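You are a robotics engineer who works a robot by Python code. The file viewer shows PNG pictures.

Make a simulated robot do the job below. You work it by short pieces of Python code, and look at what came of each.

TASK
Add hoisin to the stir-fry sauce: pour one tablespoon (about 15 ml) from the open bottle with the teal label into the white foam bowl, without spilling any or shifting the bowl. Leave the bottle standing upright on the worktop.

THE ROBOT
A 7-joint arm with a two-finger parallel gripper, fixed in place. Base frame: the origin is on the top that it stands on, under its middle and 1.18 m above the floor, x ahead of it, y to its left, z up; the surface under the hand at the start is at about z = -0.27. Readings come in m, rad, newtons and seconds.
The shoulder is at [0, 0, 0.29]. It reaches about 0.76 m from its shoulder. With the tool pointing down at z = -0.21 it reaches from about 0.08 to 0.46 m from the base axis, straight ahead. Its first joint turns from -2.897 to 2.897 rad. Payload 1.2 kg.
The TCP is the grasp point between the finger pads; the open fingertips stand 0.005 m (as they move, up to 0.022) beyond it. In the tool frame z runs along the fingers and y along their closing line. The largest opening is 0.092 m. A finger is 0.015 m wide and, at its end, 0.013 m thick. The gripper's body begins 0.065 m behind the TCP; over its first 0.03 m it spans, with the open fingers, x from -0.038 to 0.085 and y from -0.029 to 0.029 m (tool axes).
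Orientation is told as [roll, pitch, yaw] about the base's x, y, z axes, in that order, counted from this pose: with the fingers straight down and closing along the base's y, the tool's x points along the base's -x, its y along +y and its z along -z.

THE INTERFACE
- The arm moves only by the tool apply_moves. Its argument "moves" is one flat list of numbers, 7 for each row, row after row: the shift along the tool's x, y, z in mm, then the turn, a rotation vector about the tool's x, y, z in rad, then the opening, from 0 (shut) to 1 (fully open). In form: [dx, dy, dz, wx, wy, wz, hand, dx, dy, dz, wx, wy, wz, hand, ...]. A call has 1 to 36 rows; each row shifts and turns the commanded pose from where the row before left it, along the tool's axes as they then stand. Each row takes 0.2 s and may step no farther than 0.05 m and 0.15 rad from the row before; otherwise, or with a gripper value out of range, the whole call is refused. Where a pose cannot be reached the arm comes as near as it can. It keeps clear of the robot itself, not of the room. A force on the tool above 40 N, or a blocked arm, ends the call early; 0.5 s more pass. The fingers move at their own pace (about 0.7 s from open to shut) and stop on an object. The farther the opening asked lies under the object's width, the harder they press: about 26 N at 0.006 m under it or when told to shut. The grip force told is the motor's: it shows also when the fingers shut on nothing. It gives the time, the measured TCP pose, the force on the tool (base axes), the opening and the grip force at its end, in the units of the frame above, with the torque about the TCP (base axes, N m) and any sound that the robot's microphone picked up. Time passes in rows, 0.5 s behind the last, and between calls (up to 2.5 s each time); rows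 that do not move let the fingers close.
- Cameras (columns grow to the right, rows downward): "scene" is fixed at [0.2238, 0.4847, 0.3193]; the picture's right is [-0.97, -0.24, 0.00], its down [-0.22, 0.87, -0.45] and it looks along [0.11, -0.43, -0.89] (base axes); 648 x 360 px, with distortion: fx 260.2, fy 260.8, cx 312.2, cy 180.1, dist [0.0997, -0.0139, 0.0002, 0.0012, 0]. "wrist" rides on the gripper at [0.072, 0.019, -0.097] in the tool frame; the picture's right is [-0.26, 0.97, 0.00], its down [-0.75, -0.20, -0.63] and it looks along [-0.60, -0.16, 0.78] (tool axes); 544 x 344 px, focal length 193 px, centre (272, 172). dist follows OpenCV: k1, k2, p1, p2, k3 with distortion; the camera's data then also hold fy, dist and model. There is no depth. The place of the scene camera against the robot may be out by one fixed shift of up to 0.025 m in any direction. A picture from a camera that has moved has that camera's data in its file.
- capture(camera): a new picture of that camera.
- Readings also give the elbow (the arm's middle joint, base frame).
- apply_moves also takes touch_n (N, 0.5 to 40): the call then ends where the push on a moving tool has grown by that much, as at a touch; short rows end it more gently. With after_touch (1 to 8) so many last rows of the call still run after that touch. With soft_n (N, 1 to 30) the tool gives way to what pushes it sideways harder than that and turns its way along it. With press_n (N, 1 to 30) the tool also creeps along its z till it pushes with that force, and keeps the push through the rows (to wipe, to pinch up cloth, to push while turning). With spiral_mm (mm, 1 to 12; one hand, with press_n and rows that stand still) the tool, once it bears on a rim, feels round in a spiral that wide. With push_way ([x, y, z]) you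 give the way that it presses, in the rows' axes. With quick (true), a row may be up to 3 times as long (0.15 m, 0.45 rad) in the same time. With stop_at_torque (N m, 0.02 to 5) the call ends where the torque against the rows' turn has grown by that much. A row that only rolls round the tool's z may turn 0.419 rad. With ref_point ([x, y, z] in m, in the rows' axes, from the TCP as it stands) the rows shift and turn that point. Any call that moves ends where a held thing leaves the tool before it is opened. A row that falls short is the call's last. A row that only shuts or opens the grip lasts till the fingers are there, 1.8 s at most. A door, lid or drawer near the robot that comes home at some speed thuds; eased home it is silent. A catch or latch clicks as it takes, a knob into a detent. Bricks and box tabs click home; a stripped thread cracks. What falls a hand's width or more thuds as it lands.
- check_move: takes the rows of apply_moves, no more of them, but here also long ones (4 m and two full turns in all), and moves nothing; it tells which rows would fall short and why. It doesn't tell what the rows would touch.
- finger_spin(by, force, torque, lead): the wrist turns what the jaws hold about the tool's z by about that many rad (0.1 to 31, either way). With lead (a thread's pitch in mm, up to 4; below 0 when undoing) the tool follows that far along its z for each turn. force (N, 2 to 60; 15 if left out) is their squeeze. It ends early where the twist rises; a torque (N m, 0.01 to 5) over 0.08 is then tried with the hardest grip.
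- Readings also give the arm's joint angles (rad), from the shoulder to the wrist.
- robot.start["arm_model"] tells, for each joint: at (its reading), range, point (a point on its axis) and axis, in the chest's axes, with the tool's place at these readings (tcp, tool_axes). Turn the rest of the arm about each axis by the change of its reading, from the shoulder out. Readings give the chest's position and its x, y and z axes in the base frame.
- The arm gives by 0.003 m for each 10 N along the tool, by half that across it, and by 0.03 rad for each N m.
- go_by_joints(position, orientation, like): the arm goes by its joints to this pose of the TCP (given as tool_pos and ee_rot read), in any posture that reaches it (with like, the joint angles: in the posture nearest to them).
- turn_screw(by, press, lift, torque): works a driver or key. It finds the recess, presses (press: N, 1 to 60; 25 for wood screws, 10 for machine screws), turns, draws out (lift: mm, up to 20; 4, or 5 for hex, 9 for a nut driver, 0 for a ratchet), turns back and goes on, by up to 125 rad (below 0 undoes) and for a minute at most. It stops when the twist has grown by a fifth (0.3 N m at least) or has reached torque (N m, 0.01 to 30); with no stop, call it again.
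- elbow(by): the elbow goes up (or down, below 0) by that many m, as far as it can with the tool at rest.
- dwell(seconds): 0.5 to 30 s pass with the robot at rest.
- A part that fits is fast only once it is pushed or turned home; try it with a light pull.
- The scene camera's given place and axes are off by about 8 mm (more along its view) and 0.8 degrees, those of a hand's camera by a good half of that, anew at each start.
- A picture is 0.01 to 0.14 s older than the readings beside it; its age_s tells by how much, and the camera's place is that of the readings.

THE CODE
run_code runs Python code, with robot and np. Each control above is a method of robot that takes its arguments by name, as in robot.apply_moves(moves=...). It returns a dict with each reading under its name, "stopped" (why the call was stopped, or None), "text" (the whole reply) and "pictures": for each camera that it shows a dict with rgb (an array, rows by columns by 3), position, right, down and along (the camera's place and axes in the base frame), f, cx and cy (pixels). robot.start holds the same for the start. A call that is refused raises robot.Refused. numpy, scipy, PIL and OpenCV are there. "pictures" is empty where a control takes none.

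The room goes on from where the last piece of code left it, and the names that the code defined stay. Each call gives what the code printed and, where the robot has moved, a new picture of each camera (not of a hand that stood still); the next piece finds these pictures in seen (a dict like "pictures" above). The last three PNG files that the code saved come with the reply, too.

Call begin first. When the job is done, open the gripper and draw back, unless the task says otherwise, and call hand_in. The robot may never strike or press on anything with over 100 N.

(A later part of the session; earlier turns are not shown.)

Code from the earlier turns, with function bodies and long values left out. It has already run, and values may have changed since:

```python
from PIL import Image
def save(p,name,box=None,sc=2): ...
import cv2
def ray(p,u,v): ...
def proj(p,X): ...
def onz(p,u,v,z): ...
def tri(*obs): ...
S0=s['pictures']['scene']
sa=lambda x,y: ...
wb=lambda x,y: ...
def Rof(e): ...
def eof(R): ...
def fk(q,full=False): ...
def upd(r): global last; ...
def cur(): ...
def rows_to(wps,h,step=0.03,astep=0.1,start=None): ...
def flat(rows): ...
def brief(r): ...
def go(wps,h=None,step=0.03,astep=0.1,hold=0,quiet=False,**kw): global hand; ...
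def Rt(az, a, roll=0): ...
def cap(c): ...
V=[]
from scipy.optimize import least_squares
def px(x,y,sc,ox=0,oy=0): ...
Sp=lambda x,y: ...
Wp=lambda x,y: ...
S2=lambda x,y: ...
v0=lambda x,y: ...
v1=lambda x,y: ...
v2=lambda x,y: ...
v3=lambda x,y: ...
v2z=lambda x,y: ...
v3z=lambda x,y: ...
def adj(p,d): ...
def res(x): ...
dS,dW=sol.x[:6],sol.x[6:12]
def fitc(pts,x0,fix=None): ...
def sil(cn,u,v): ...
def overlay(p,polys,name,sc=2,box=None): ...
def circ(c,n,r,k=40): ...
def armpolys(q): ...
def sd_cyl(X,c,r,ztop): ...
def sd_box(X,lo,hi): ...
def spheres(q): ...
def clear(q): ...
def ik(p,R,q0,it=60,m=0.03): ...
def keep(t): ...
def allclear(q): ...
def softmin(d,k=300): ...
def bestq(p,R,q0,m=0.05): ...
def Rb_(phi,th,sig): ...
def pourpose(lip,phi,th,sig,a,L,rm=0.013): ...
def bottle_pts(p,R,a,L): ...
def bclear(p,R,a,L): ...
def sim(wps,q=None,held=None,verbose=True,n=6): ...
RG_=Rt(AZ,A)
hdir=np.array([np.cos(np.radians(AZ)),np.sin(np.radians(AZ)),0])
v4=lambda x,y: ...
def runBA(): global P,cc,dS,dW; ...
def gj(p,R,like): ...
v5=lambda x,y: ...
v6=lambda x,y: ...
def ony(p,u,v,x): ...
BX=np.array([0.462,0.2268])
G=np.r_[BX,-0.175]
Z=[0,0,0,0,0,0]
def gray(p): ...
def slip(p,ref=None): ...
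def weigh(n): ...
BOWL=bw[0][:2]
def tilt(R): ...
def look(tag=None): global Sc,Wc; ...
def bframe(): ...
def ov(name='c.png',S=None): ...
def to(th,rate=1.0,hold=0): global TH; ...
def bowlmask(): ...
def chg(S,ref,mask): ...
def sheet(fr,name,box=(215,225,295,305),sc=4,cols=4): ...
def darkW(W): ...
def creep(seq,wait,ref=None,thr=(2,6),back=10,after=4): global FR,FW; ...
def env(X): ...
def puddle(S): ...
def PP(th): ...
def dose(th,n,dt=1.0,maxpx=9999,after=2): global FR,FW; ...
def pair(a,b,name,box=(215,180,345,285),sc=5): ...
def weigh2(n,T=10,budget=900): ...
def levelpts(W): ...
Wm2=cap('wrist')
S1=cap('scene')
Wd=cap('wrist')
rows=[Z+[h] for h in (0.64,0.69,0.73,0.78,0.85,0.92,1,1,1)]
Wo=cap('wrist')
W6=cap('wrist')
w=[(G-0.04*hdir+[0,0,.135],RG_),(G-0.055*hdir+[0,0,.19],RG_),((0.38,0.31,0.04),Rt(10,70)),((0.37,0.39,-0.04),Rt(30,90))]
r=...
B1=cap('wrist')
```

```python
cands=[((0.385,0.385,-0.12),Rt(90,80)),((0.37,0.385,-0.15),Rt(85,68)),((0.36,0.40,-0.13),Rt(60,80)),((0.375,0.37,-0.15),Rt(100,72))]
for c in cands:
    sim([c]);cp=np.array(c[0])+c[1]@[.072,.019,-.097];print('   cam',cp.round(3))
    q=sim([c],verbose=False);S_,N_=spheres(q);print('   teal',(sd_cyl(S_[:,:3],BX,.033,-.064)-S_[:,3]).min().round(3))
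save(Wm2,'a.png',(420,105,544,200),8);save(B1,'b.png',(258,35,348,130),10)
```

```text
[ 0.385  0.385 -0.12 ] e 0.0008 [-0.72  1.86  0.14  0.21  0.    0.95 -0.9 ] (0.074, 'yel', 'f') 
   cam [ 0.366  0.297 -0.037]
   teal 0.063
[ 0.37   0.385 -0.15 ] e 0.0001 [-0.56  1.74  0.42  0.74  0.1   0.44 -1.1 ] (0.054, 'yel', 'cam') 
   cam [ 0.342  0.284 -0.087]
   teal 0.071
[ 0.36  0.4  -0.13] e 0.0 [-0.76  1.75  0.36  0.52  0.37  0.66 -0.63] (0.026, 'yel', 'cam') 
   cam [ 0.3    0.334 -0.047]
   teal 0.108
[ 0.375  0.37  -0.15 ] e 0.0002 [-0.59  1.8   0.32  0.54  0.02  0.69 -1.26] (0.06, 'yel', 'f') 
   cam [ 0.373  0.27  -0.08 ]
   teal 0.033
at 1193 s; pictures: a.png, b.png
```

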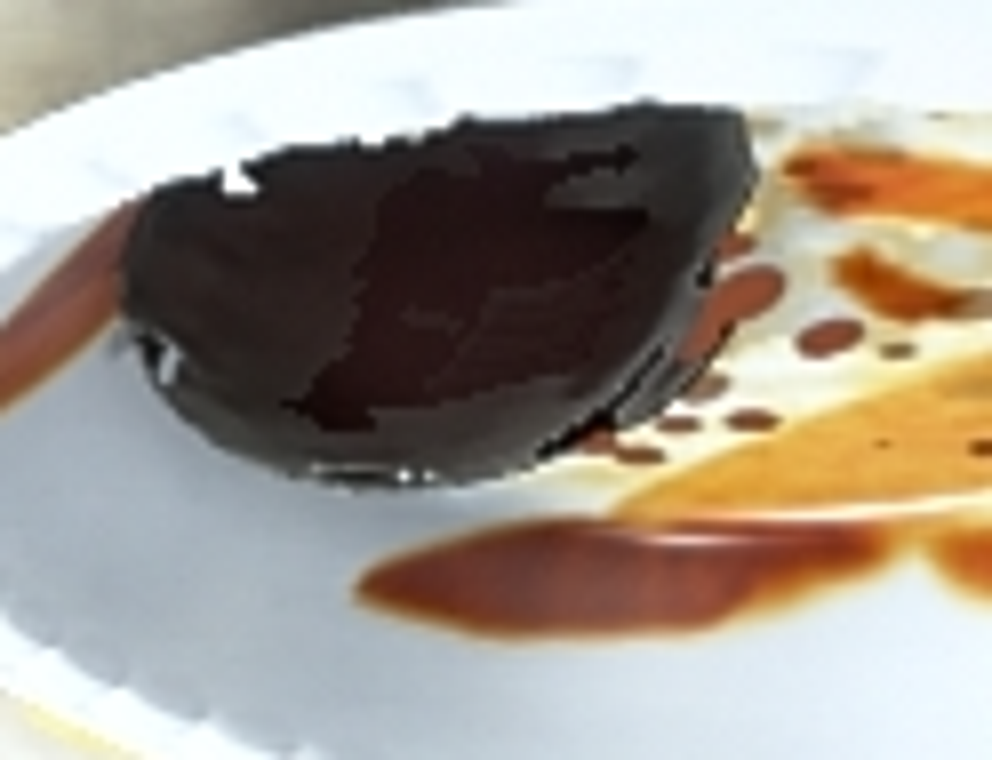

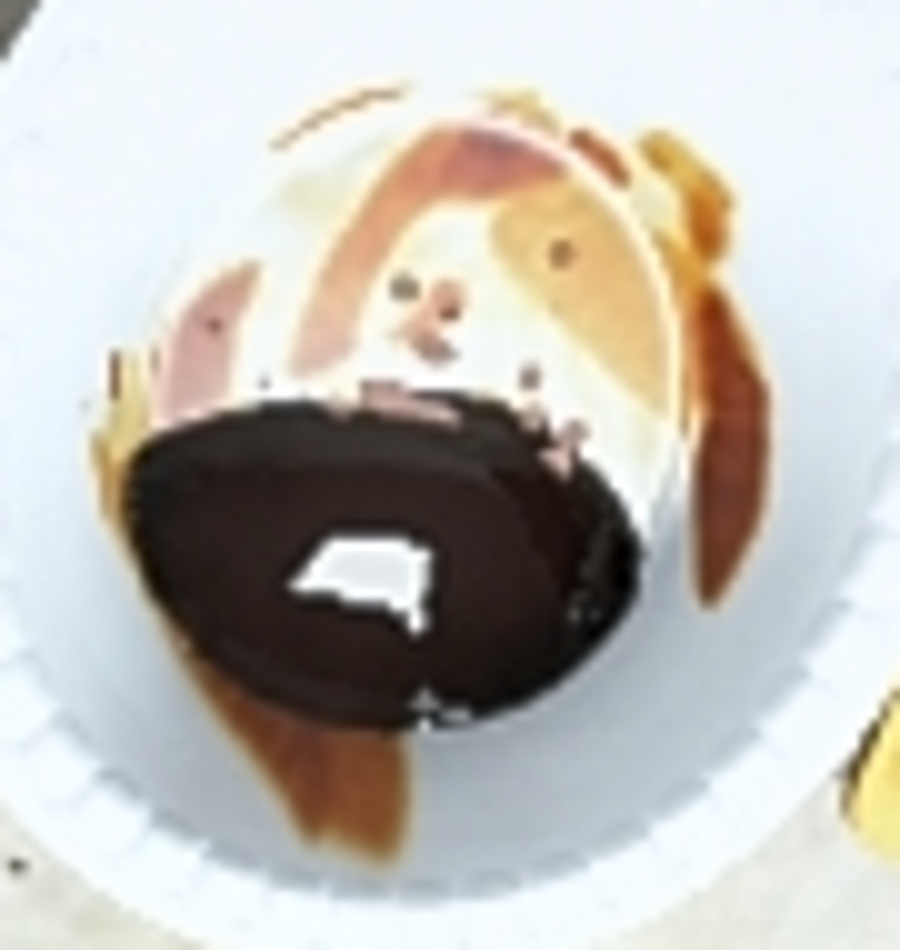

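```python
w=[((0.37,0.385,-0.05),Rt(85,72)),((0.37,0.385,-0.15),Rt(85,68))]
sim(w)
r=go(w,step=0.02,hold=4,touch_n=5)
B2=cap('wrist');save(B2,'a.png',None,2.5)
r=go([((0.37,0.385,-0.07),Rt(85,75))],step=0.025,hold=4)
B3=cap('wrist');save(B3,'b.png',None,2.5)
```

```text
[ 0.37   0.385 -0.05 ] e 0.0001 [-0.51  1.41  0.49  1.06  0.26  0.47 -1.08] (0.076, 'yel', 'f') 
[ 0.37   0.385 -0.15 ] e 0.0 [-0.55  1.75  0.47  0.73  0.14  0.44 -1.14] (0.059, 'yel', 'f') 
{'time_s': 1202.4, 'stopped': None, 'tool_pos': [0.3709, 0.3839, -0.1497], 'ee_rot': [-0.006, -0.384, 1.489], 'force': [-0.6, -0.5, -0.9], 'ft_torque': [-0.01, -0.03, 0.0], 'opening': 0.0917, 'gripper_force': 0.0, 'joint angles': [-0.555, 1.742, 0.424, 0.735, 0.098, 0.442, -1.105], 'elbow': [0.2309, 0.1594, 0.2121]}
err mm [ 0.9 -1.1  0.3] rot [-0.    -0.006  0.003]
{'time_s': 1204.8, 'stopped': None, 'tool_pos': [0.3703, 0.3834, -0.0691], 'ee_rot': [-0.002, -0.267, 1.487], 'force': [-0.2, -0.1, 0.0], 'ft_torque': [0.0, -0.03, 0.0], 'opening': 0.0917, 'gripper_force': 0.0, 'joint angles': [-0.574, 1.466, 0.401, 0.965, 0.223, 0.531, -1.035], 'elbow': [0.2355, 0.1684, 0.2941]}
err mm [ 0.3 -1.6  0.9] rot [ 0.005 -0.002  0.003]
at 1205 s; pictures: scene, wrist, a.png, b.png
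```

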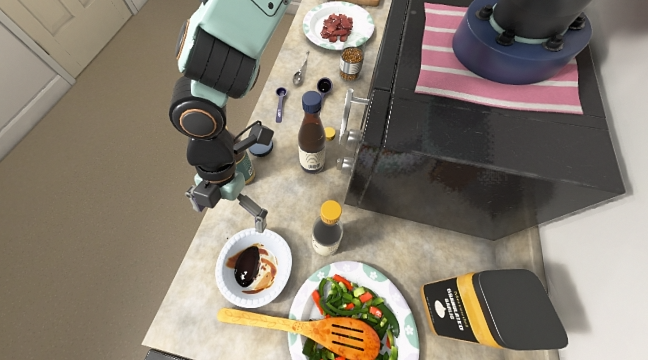

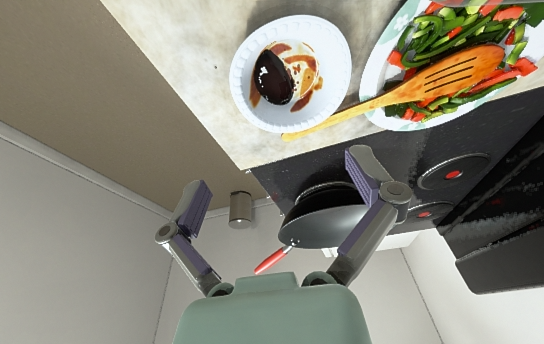

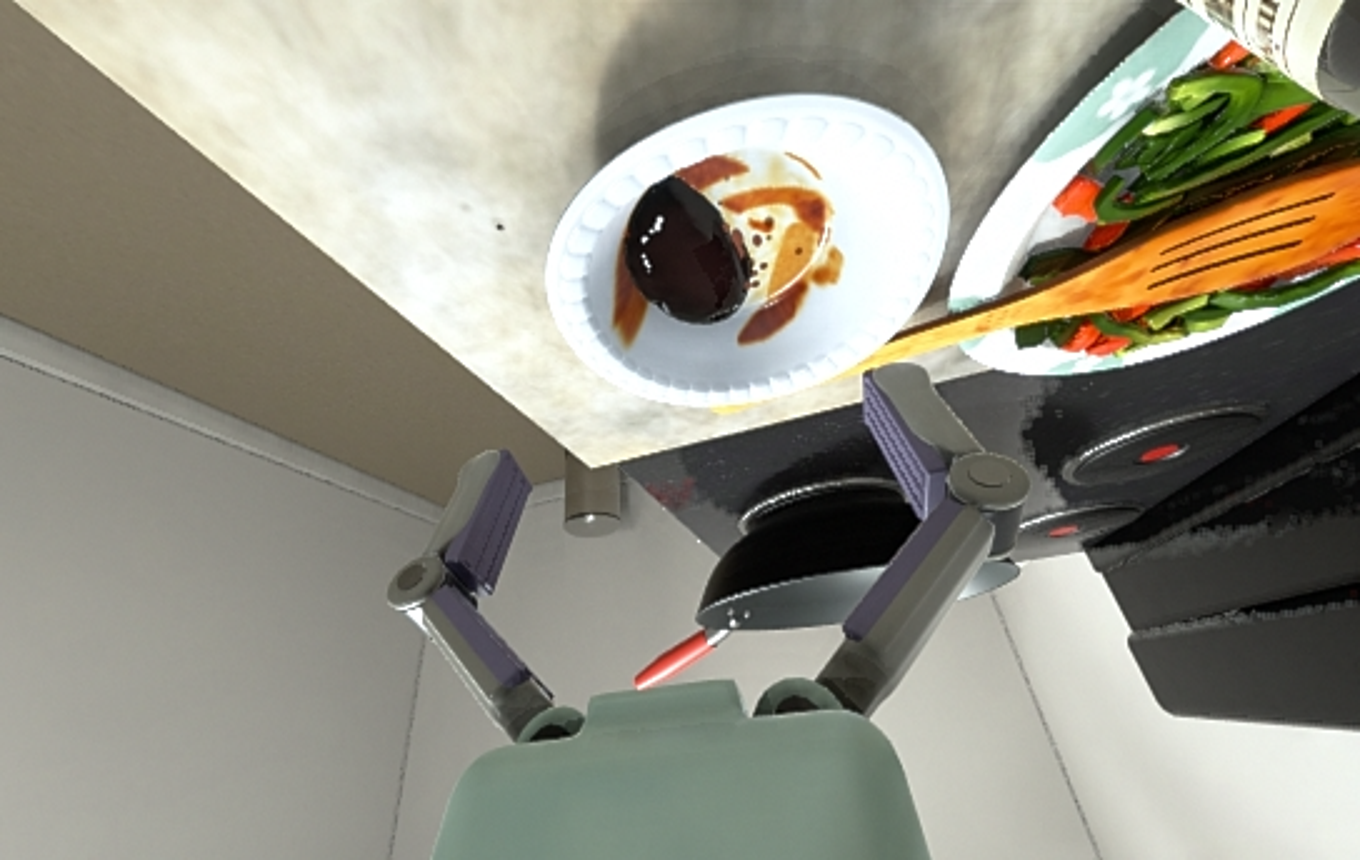

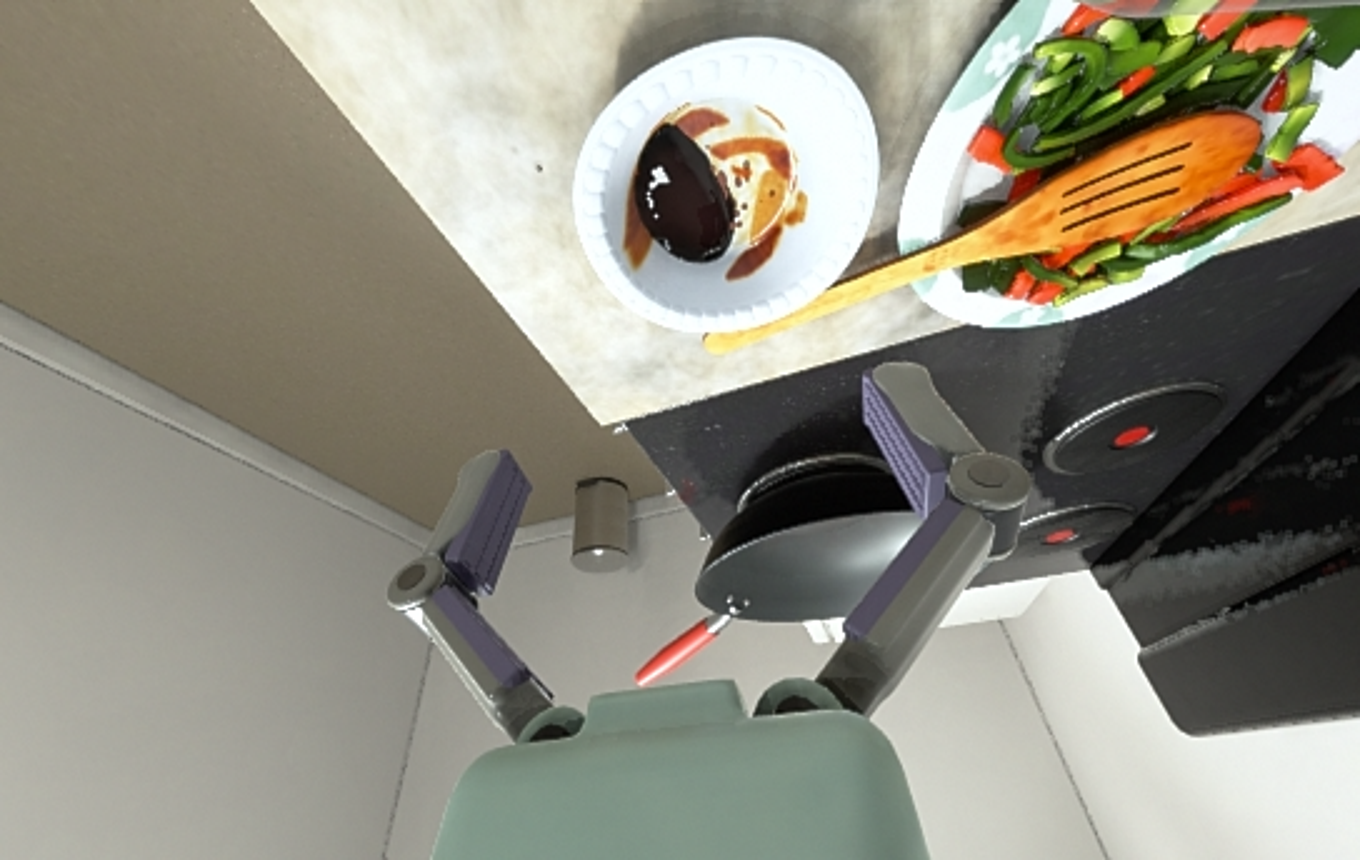

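```python
save(B2,'a.png',(238,50,348,145),9);save(B3,'b.png',(240,32,335,120),10)
```

```text
at 1205 s; pictures: a.png, b.png
```

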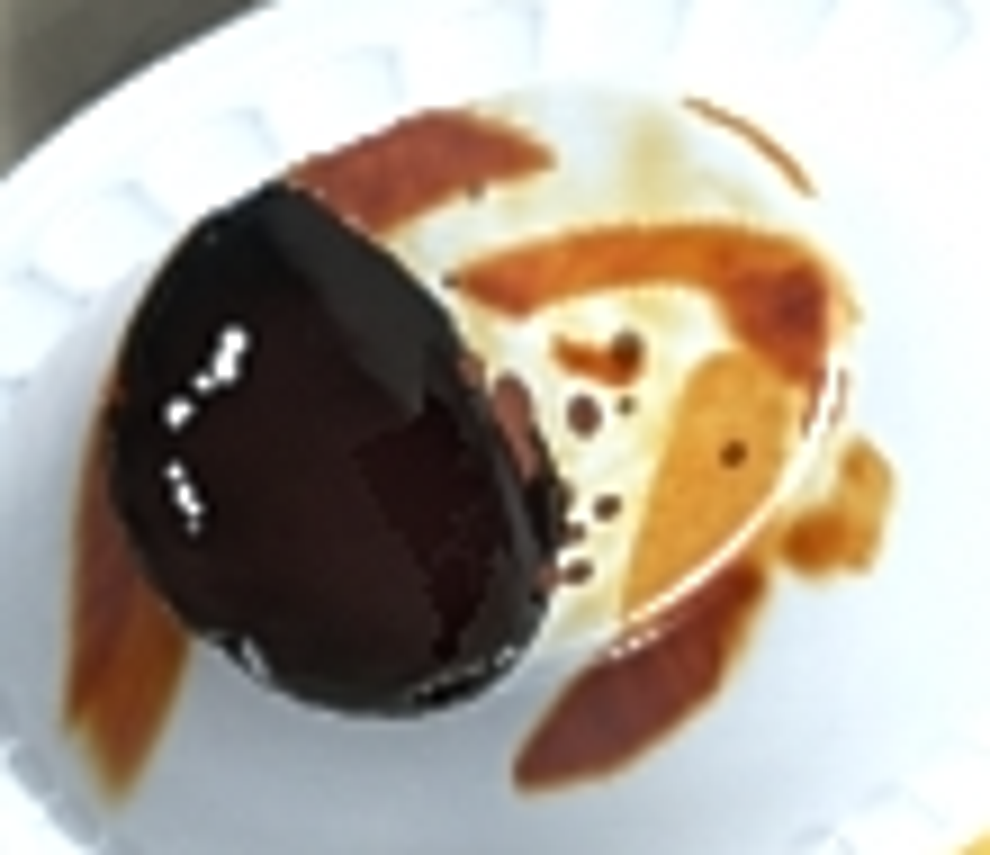

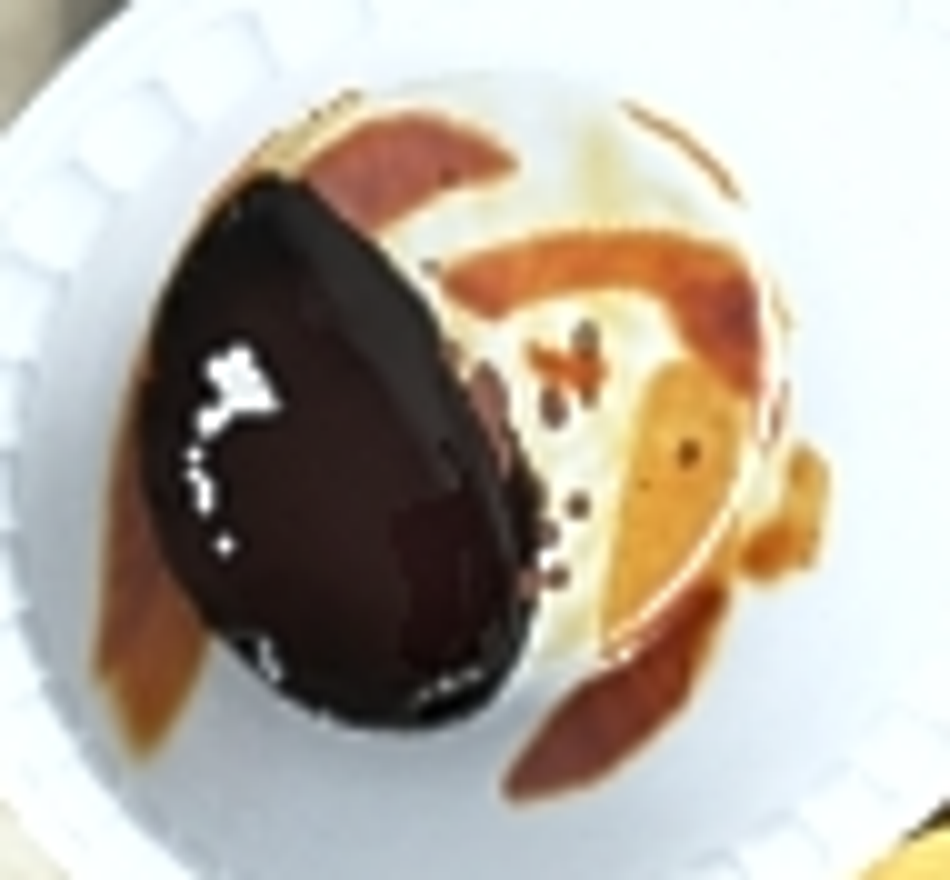

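```python
Sf=S1
vs=dict(b1=adj(B1,dW),b2=adj(B2,dW),b3=adj(B3,dW),m=adj(Wm2,dW),s=adj(Sf,dS))
b1=lambda x,y:('b1',)+px(x,y,10,258,35);b2=lambda x,y:('b2',)+px(x,y,9,238,50);b3=lambda x,y:('b3',)+px(x,y,10,240,32);mm=lambda x,y:('m',)+px(x,y,8,420,105);ss=lambda x,y:('s',)+px(x,y,8,190,200)
ob=dict(spotA=[b1(560,253),b2(733,454),b3(687,453),ss(616,606),mm(985,447)],
 spotB=[b1(530,378),b2(607,507),b3(577,505),ss(556,603),mm(753,420)],
 spotC=[b1(437,349),b2(582,414),b3(553,408),mm(830,338)],
 spotD=[b1(574,437),b2(577,571),b3(555,576),mm(638,455)],
 spotE=[b1(214,325),b2(475,190),b3(447,178)],
 tip1=[b1(709,608),b2(514,783),b3(502,795),mm(355,593),ss(416,731)],
 tip2=[b1(385,870),b2(116,803),b3(143,765),ss(286,520)],
 tip3=[b1(260,262),b2(556,163),b3(520,165),ss(626,440)],
 tip4=[b1(400,332),b2(556,340),b3(527,345),mm(845,252)],
 arc1=[b1(272,149),b2(686,100),b3(622,103)],arc2=[b1(405,90),b2(814,194),b3(740,198)])
nm=list(ob);X0=np.array([tri(*[(vs[c],u,v) for c,u,v in ob[n]])[0] for n in nm]);ks=list(vs)
def rs(x):
    c2={k:adj(vs[k],x[6*i:6*i+6]) for i,k in enumerate(ks)};X=x[30:].reshape(-1,3);o=[]
    for i,n in enumerate(nm):
        for c,u,v in ob[n]: o+=list((proj(c2[c],X[i])[0]-(u,v))/0.35)
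    return np.r_[o,x[:30]/np.tile([.002]*3+[.005]*3,5)]
so=least_squares(rs,np.r_[np.zeros(30),X0.ravel()],loss='soft_l1');c2={k:adj(vs[k],so.x[6*i:6*i+6]) for i,k in enumerate(ks)}
for n,X in zip(nm,so.x[30:].reshape(-1,3)): print(n,X.round(4),round(np.hypot(*(X[:2]-BOWL)),4))
def pmask(k):
    p=c2[k];g_=p['rgb'].max(2);m=(g_<85).astype(np.uint8);n,l=cv2.connectedComponents(m)
    u,v=proj(p,np.array([0.375,0.435,-0.255]))[0].round().astype(int)
    win=l[v-6:v+7,u-6:u+7];lab=np.bincount(win[win>0]).argmax()
    pts=np.argwhere(l==lab)[:,::-1];M=np.zeros(g_.shape,np.uint8);cv2.fillConvexPoly(M,cv2.convexHull(pts.astype(np.int32)),1);return M
gg=np.mgrid[.32:.42:.001,.37:.49:.001,-.268:-.235:.001].reshape(3,-1).T;ins=np.ones(len(gg),bool)
for k in ks:
    M=pmask(k);uv=proj(c2[k],gg).round().astype(int);ok=(uv[:,0]>=0)&(uv[:,0]<M.shape[1])&(uv[:,1]>=0)&(uv[:,1]<M.shape[0])
    i_=np.zeros(len(gg),bool);i_[ok]=M[uv[ok,1],uv[ok,0]]>0
    if k=='m': i_|=uv[:,1]<(134-(uv[:,0]-436)*.17)
    ins&=i_
for z in np.arange(-.268,-.236,.002): print(round(z,3),(ins&(abs(gg[:,2]-z)<4e-4)).sum()/100)
```

```text
spotA [ 0.3233  0.438  -0.2589] 0.0276
spotB [ 0.339   0.4401 -0.2594] 0.0165
spotC [ 0.339   0.4253 -0.2595] 0.0094
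spotD [ 0.3446  0.4493 -0.2592] 0.0231
spotE [ 0.3446  0.3928 -0.2588] 0.0339
tip1 [ 0.3607  0.4768 -0.2503] 0.0518
tip2 [ 0.4069  0.4394 -0.2349] 0.06
tip3 [ 0.3358  0.3971 -0.2646] 0.0319
tip4 [ 0.3402  0.4207 -0.2674] 0.0099
arc1 [ 0.322   0.3947 -0.2633] 0.0413
arc2 [ 0.3102  0.4103 -0.263 ] 0.0414
-0.268 31.25
-0.266 31.6
-0.264 31.64
-0.262 31.36
-0.26 30.36
-0.258 28.83
-0.256 26.92
-0.254 25.25
-0.252 23.39
-0.25 21.65
-0.248 19.91
-0.246 18.21
-0.244 16.58
-0.242 15.01
-0.24 13.48
-0.238 12.04
-0.236 10.64
at 1205 s; pictures: none, as the robot has not moved
```

```python
for n,o in dict(junction=[b1(408,728),b2(190,635),b3(212,630),mm(122,315)],fleck=[b1(425,705),b2(250,660),b3(265,655),mm(165,365)],far=[b1(590,585),b2(450,685),b3(450,692),mm(375,475)],end=[b1(133,455),b2(278,183),b3(270,172)]).items():
    X,e=tri(*[(c2[c],u,v) for c,u,v in o]);print(n,X,e,round(np.hypot(*(X[:2]-BOWL)),4))
# original puddle footprint
p=adj(S0,dS);g_=p['rgb'].max(2);m=(g_<45).astype(np.uint8);n,l=cv2.connectedComponents(m);M=l==l[267,248]
gx=np.mgrid[.30:.42:.0005,.37:.49:.0005].reshape(2,-1).T;uv=proj(p,np.c_[gx,np.full(len(gx),-.259)]).round().astype(int);print('first area cm2',M[uv[:,1],uv[:,0]].sum()*.0025)
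```

```text
junction [ 0.395   0.4409 -0.2618] [0.001, 0.0008, 0.0007, 0.0004] 0.0489
fleck [ 0.3881  0.4417 -0.2548] [0.0011, 0.0004, 0.0009, 0.0011] 0.0426
far [ 0.3644  0.4601 -0.2572] [0.0007, 0.0007, 0.0003, 0.0003] 0.0373
end [ 0.3645  0.3858 -0.2614] [0.0005, 0.001, 0.0007] 0.0438
first area cm2 23.3525
at 1205 s; pictures: none, as the robot has not moved
```

```python
w=[((0.34,0.39,0.04),Rt(50,85)),((0.20,0.40,0.10),Rt(10,90))]
sim(w)
r=go(w,step=0.03,hold=4)
SF=cap('scene');pair(S0,SF,'a.png',(180,0,420,360),2.75.__round__())
d=np.abs(SF['rgb'].astype(int)-S0['rgb'].astype(int)).max(2);Image.fromarray(np.clip(d*3,0,255).astype(np.uint8)).resize((1296,720)).save('b.png')
```

```text
[0.34 0.39 0.04] e 0.0 [-0.66  1.21  0.53  1.08  0.66  0.69 -0.51] (0.075, 'yel', 'f') 
[0.2 0.4 0.1] e 0.0 [-0.68  1.04  0.92  1.43  0.99  0.61  0.37] (0.121, 'yel', 'f') 
{'time_s': 1211.4, 'stopped': None, 'tool_pos': [0.1976, 0.3983, 0.0997], 'ee_rot': [0.002, -0.008, 0.178], 'force': [-0.5, 0.4, -0.2], 'ft_torque': [0.01, 0.0, -0.03], 'opening': 0.0917, 'gripper_force': 0.0, 'joint angles': [-0.661, 1.061, 0.967, 1.436, 1.037, 0.576, 0.351], 'elbow': [0.1909, 0.1789, 0.418]}
err mm [-2.4 -1.7 -0.3] rot [ 0.003 -0.008  0.003]
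at 1212 s; pictures: scene, wrist, a.png, b.png
```

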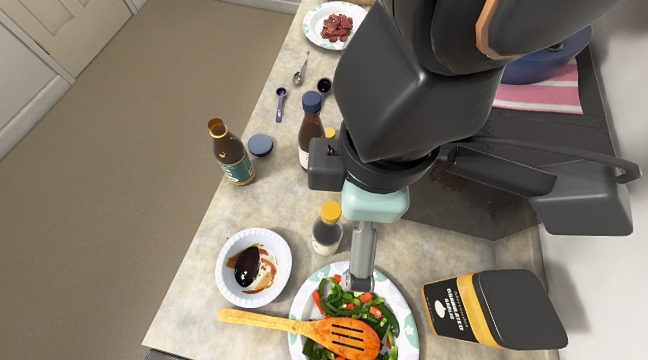

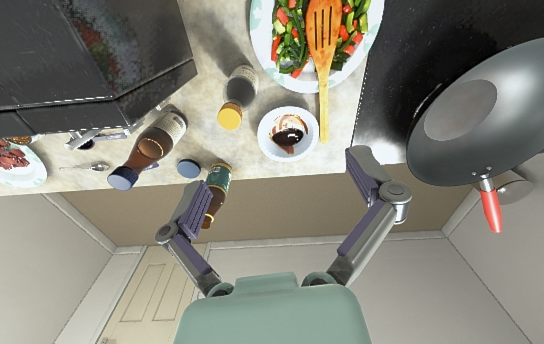

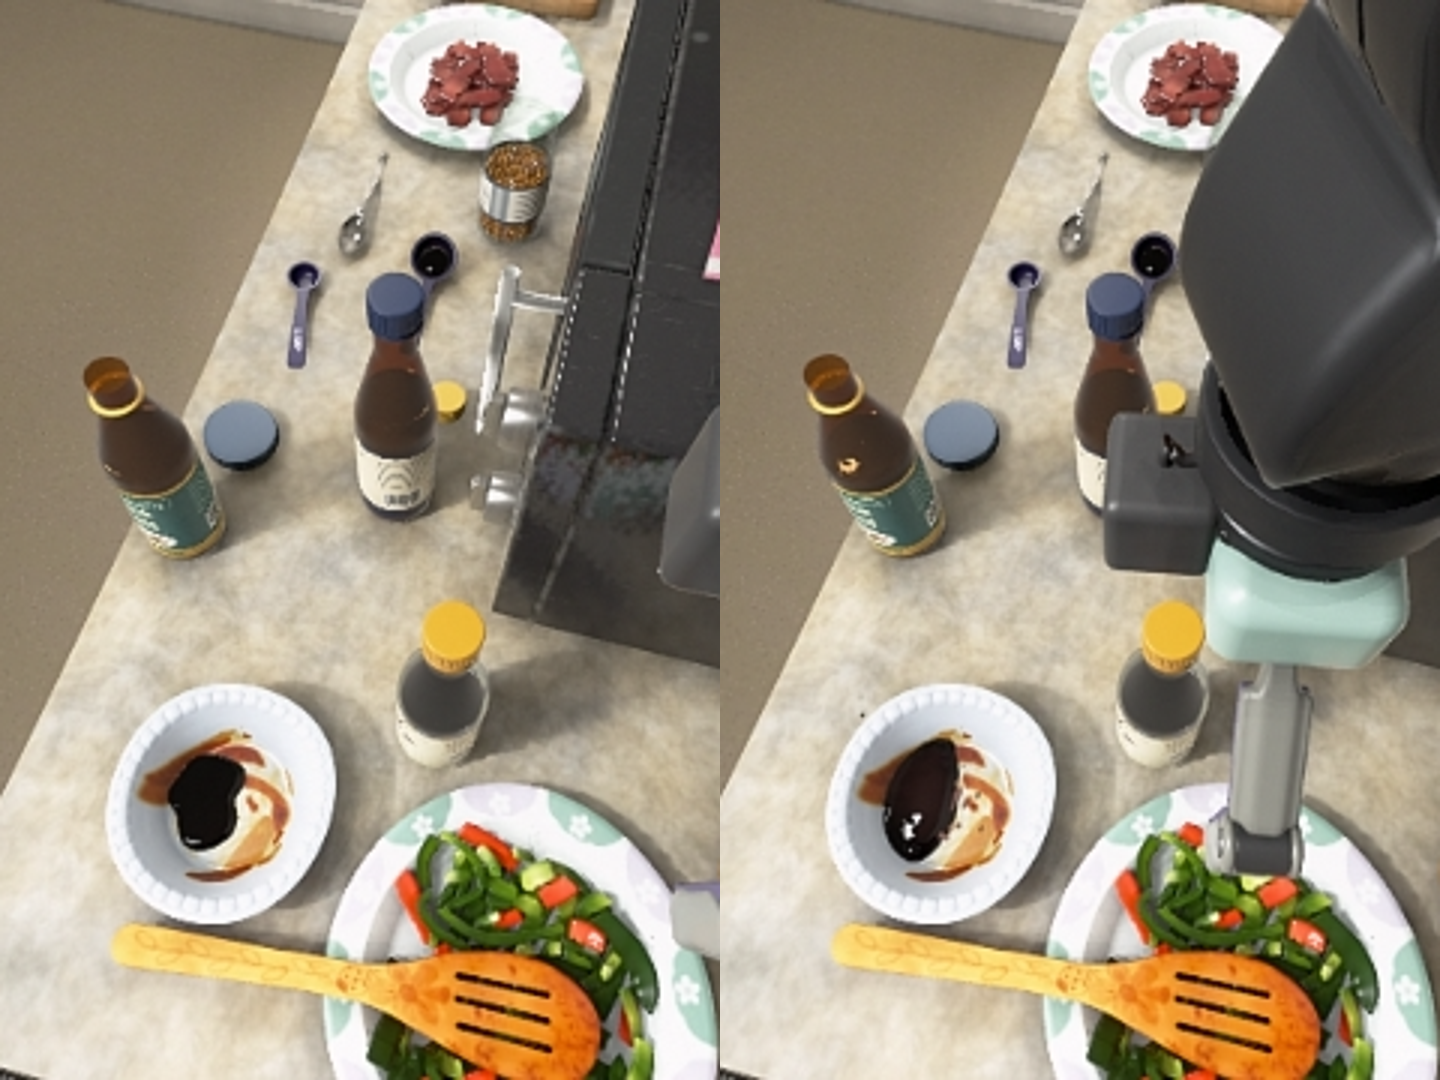

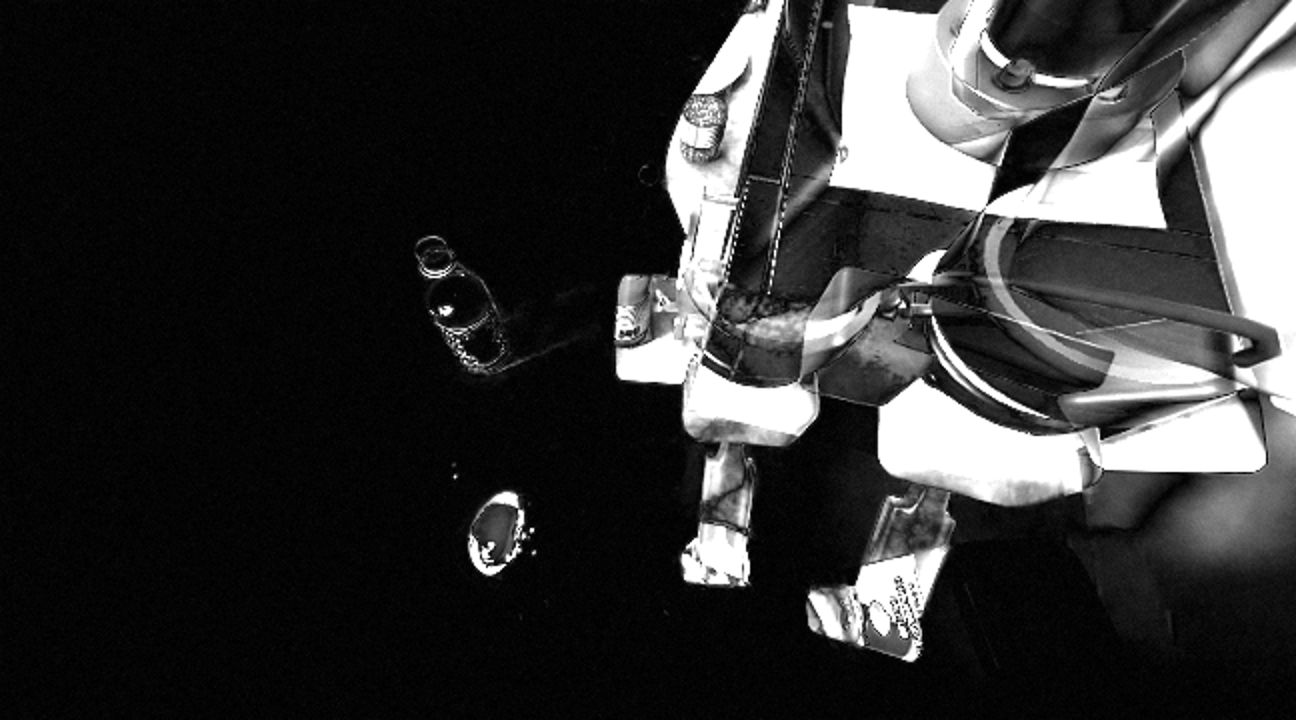

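Request:
hand_in()

```text
Handed in.
```

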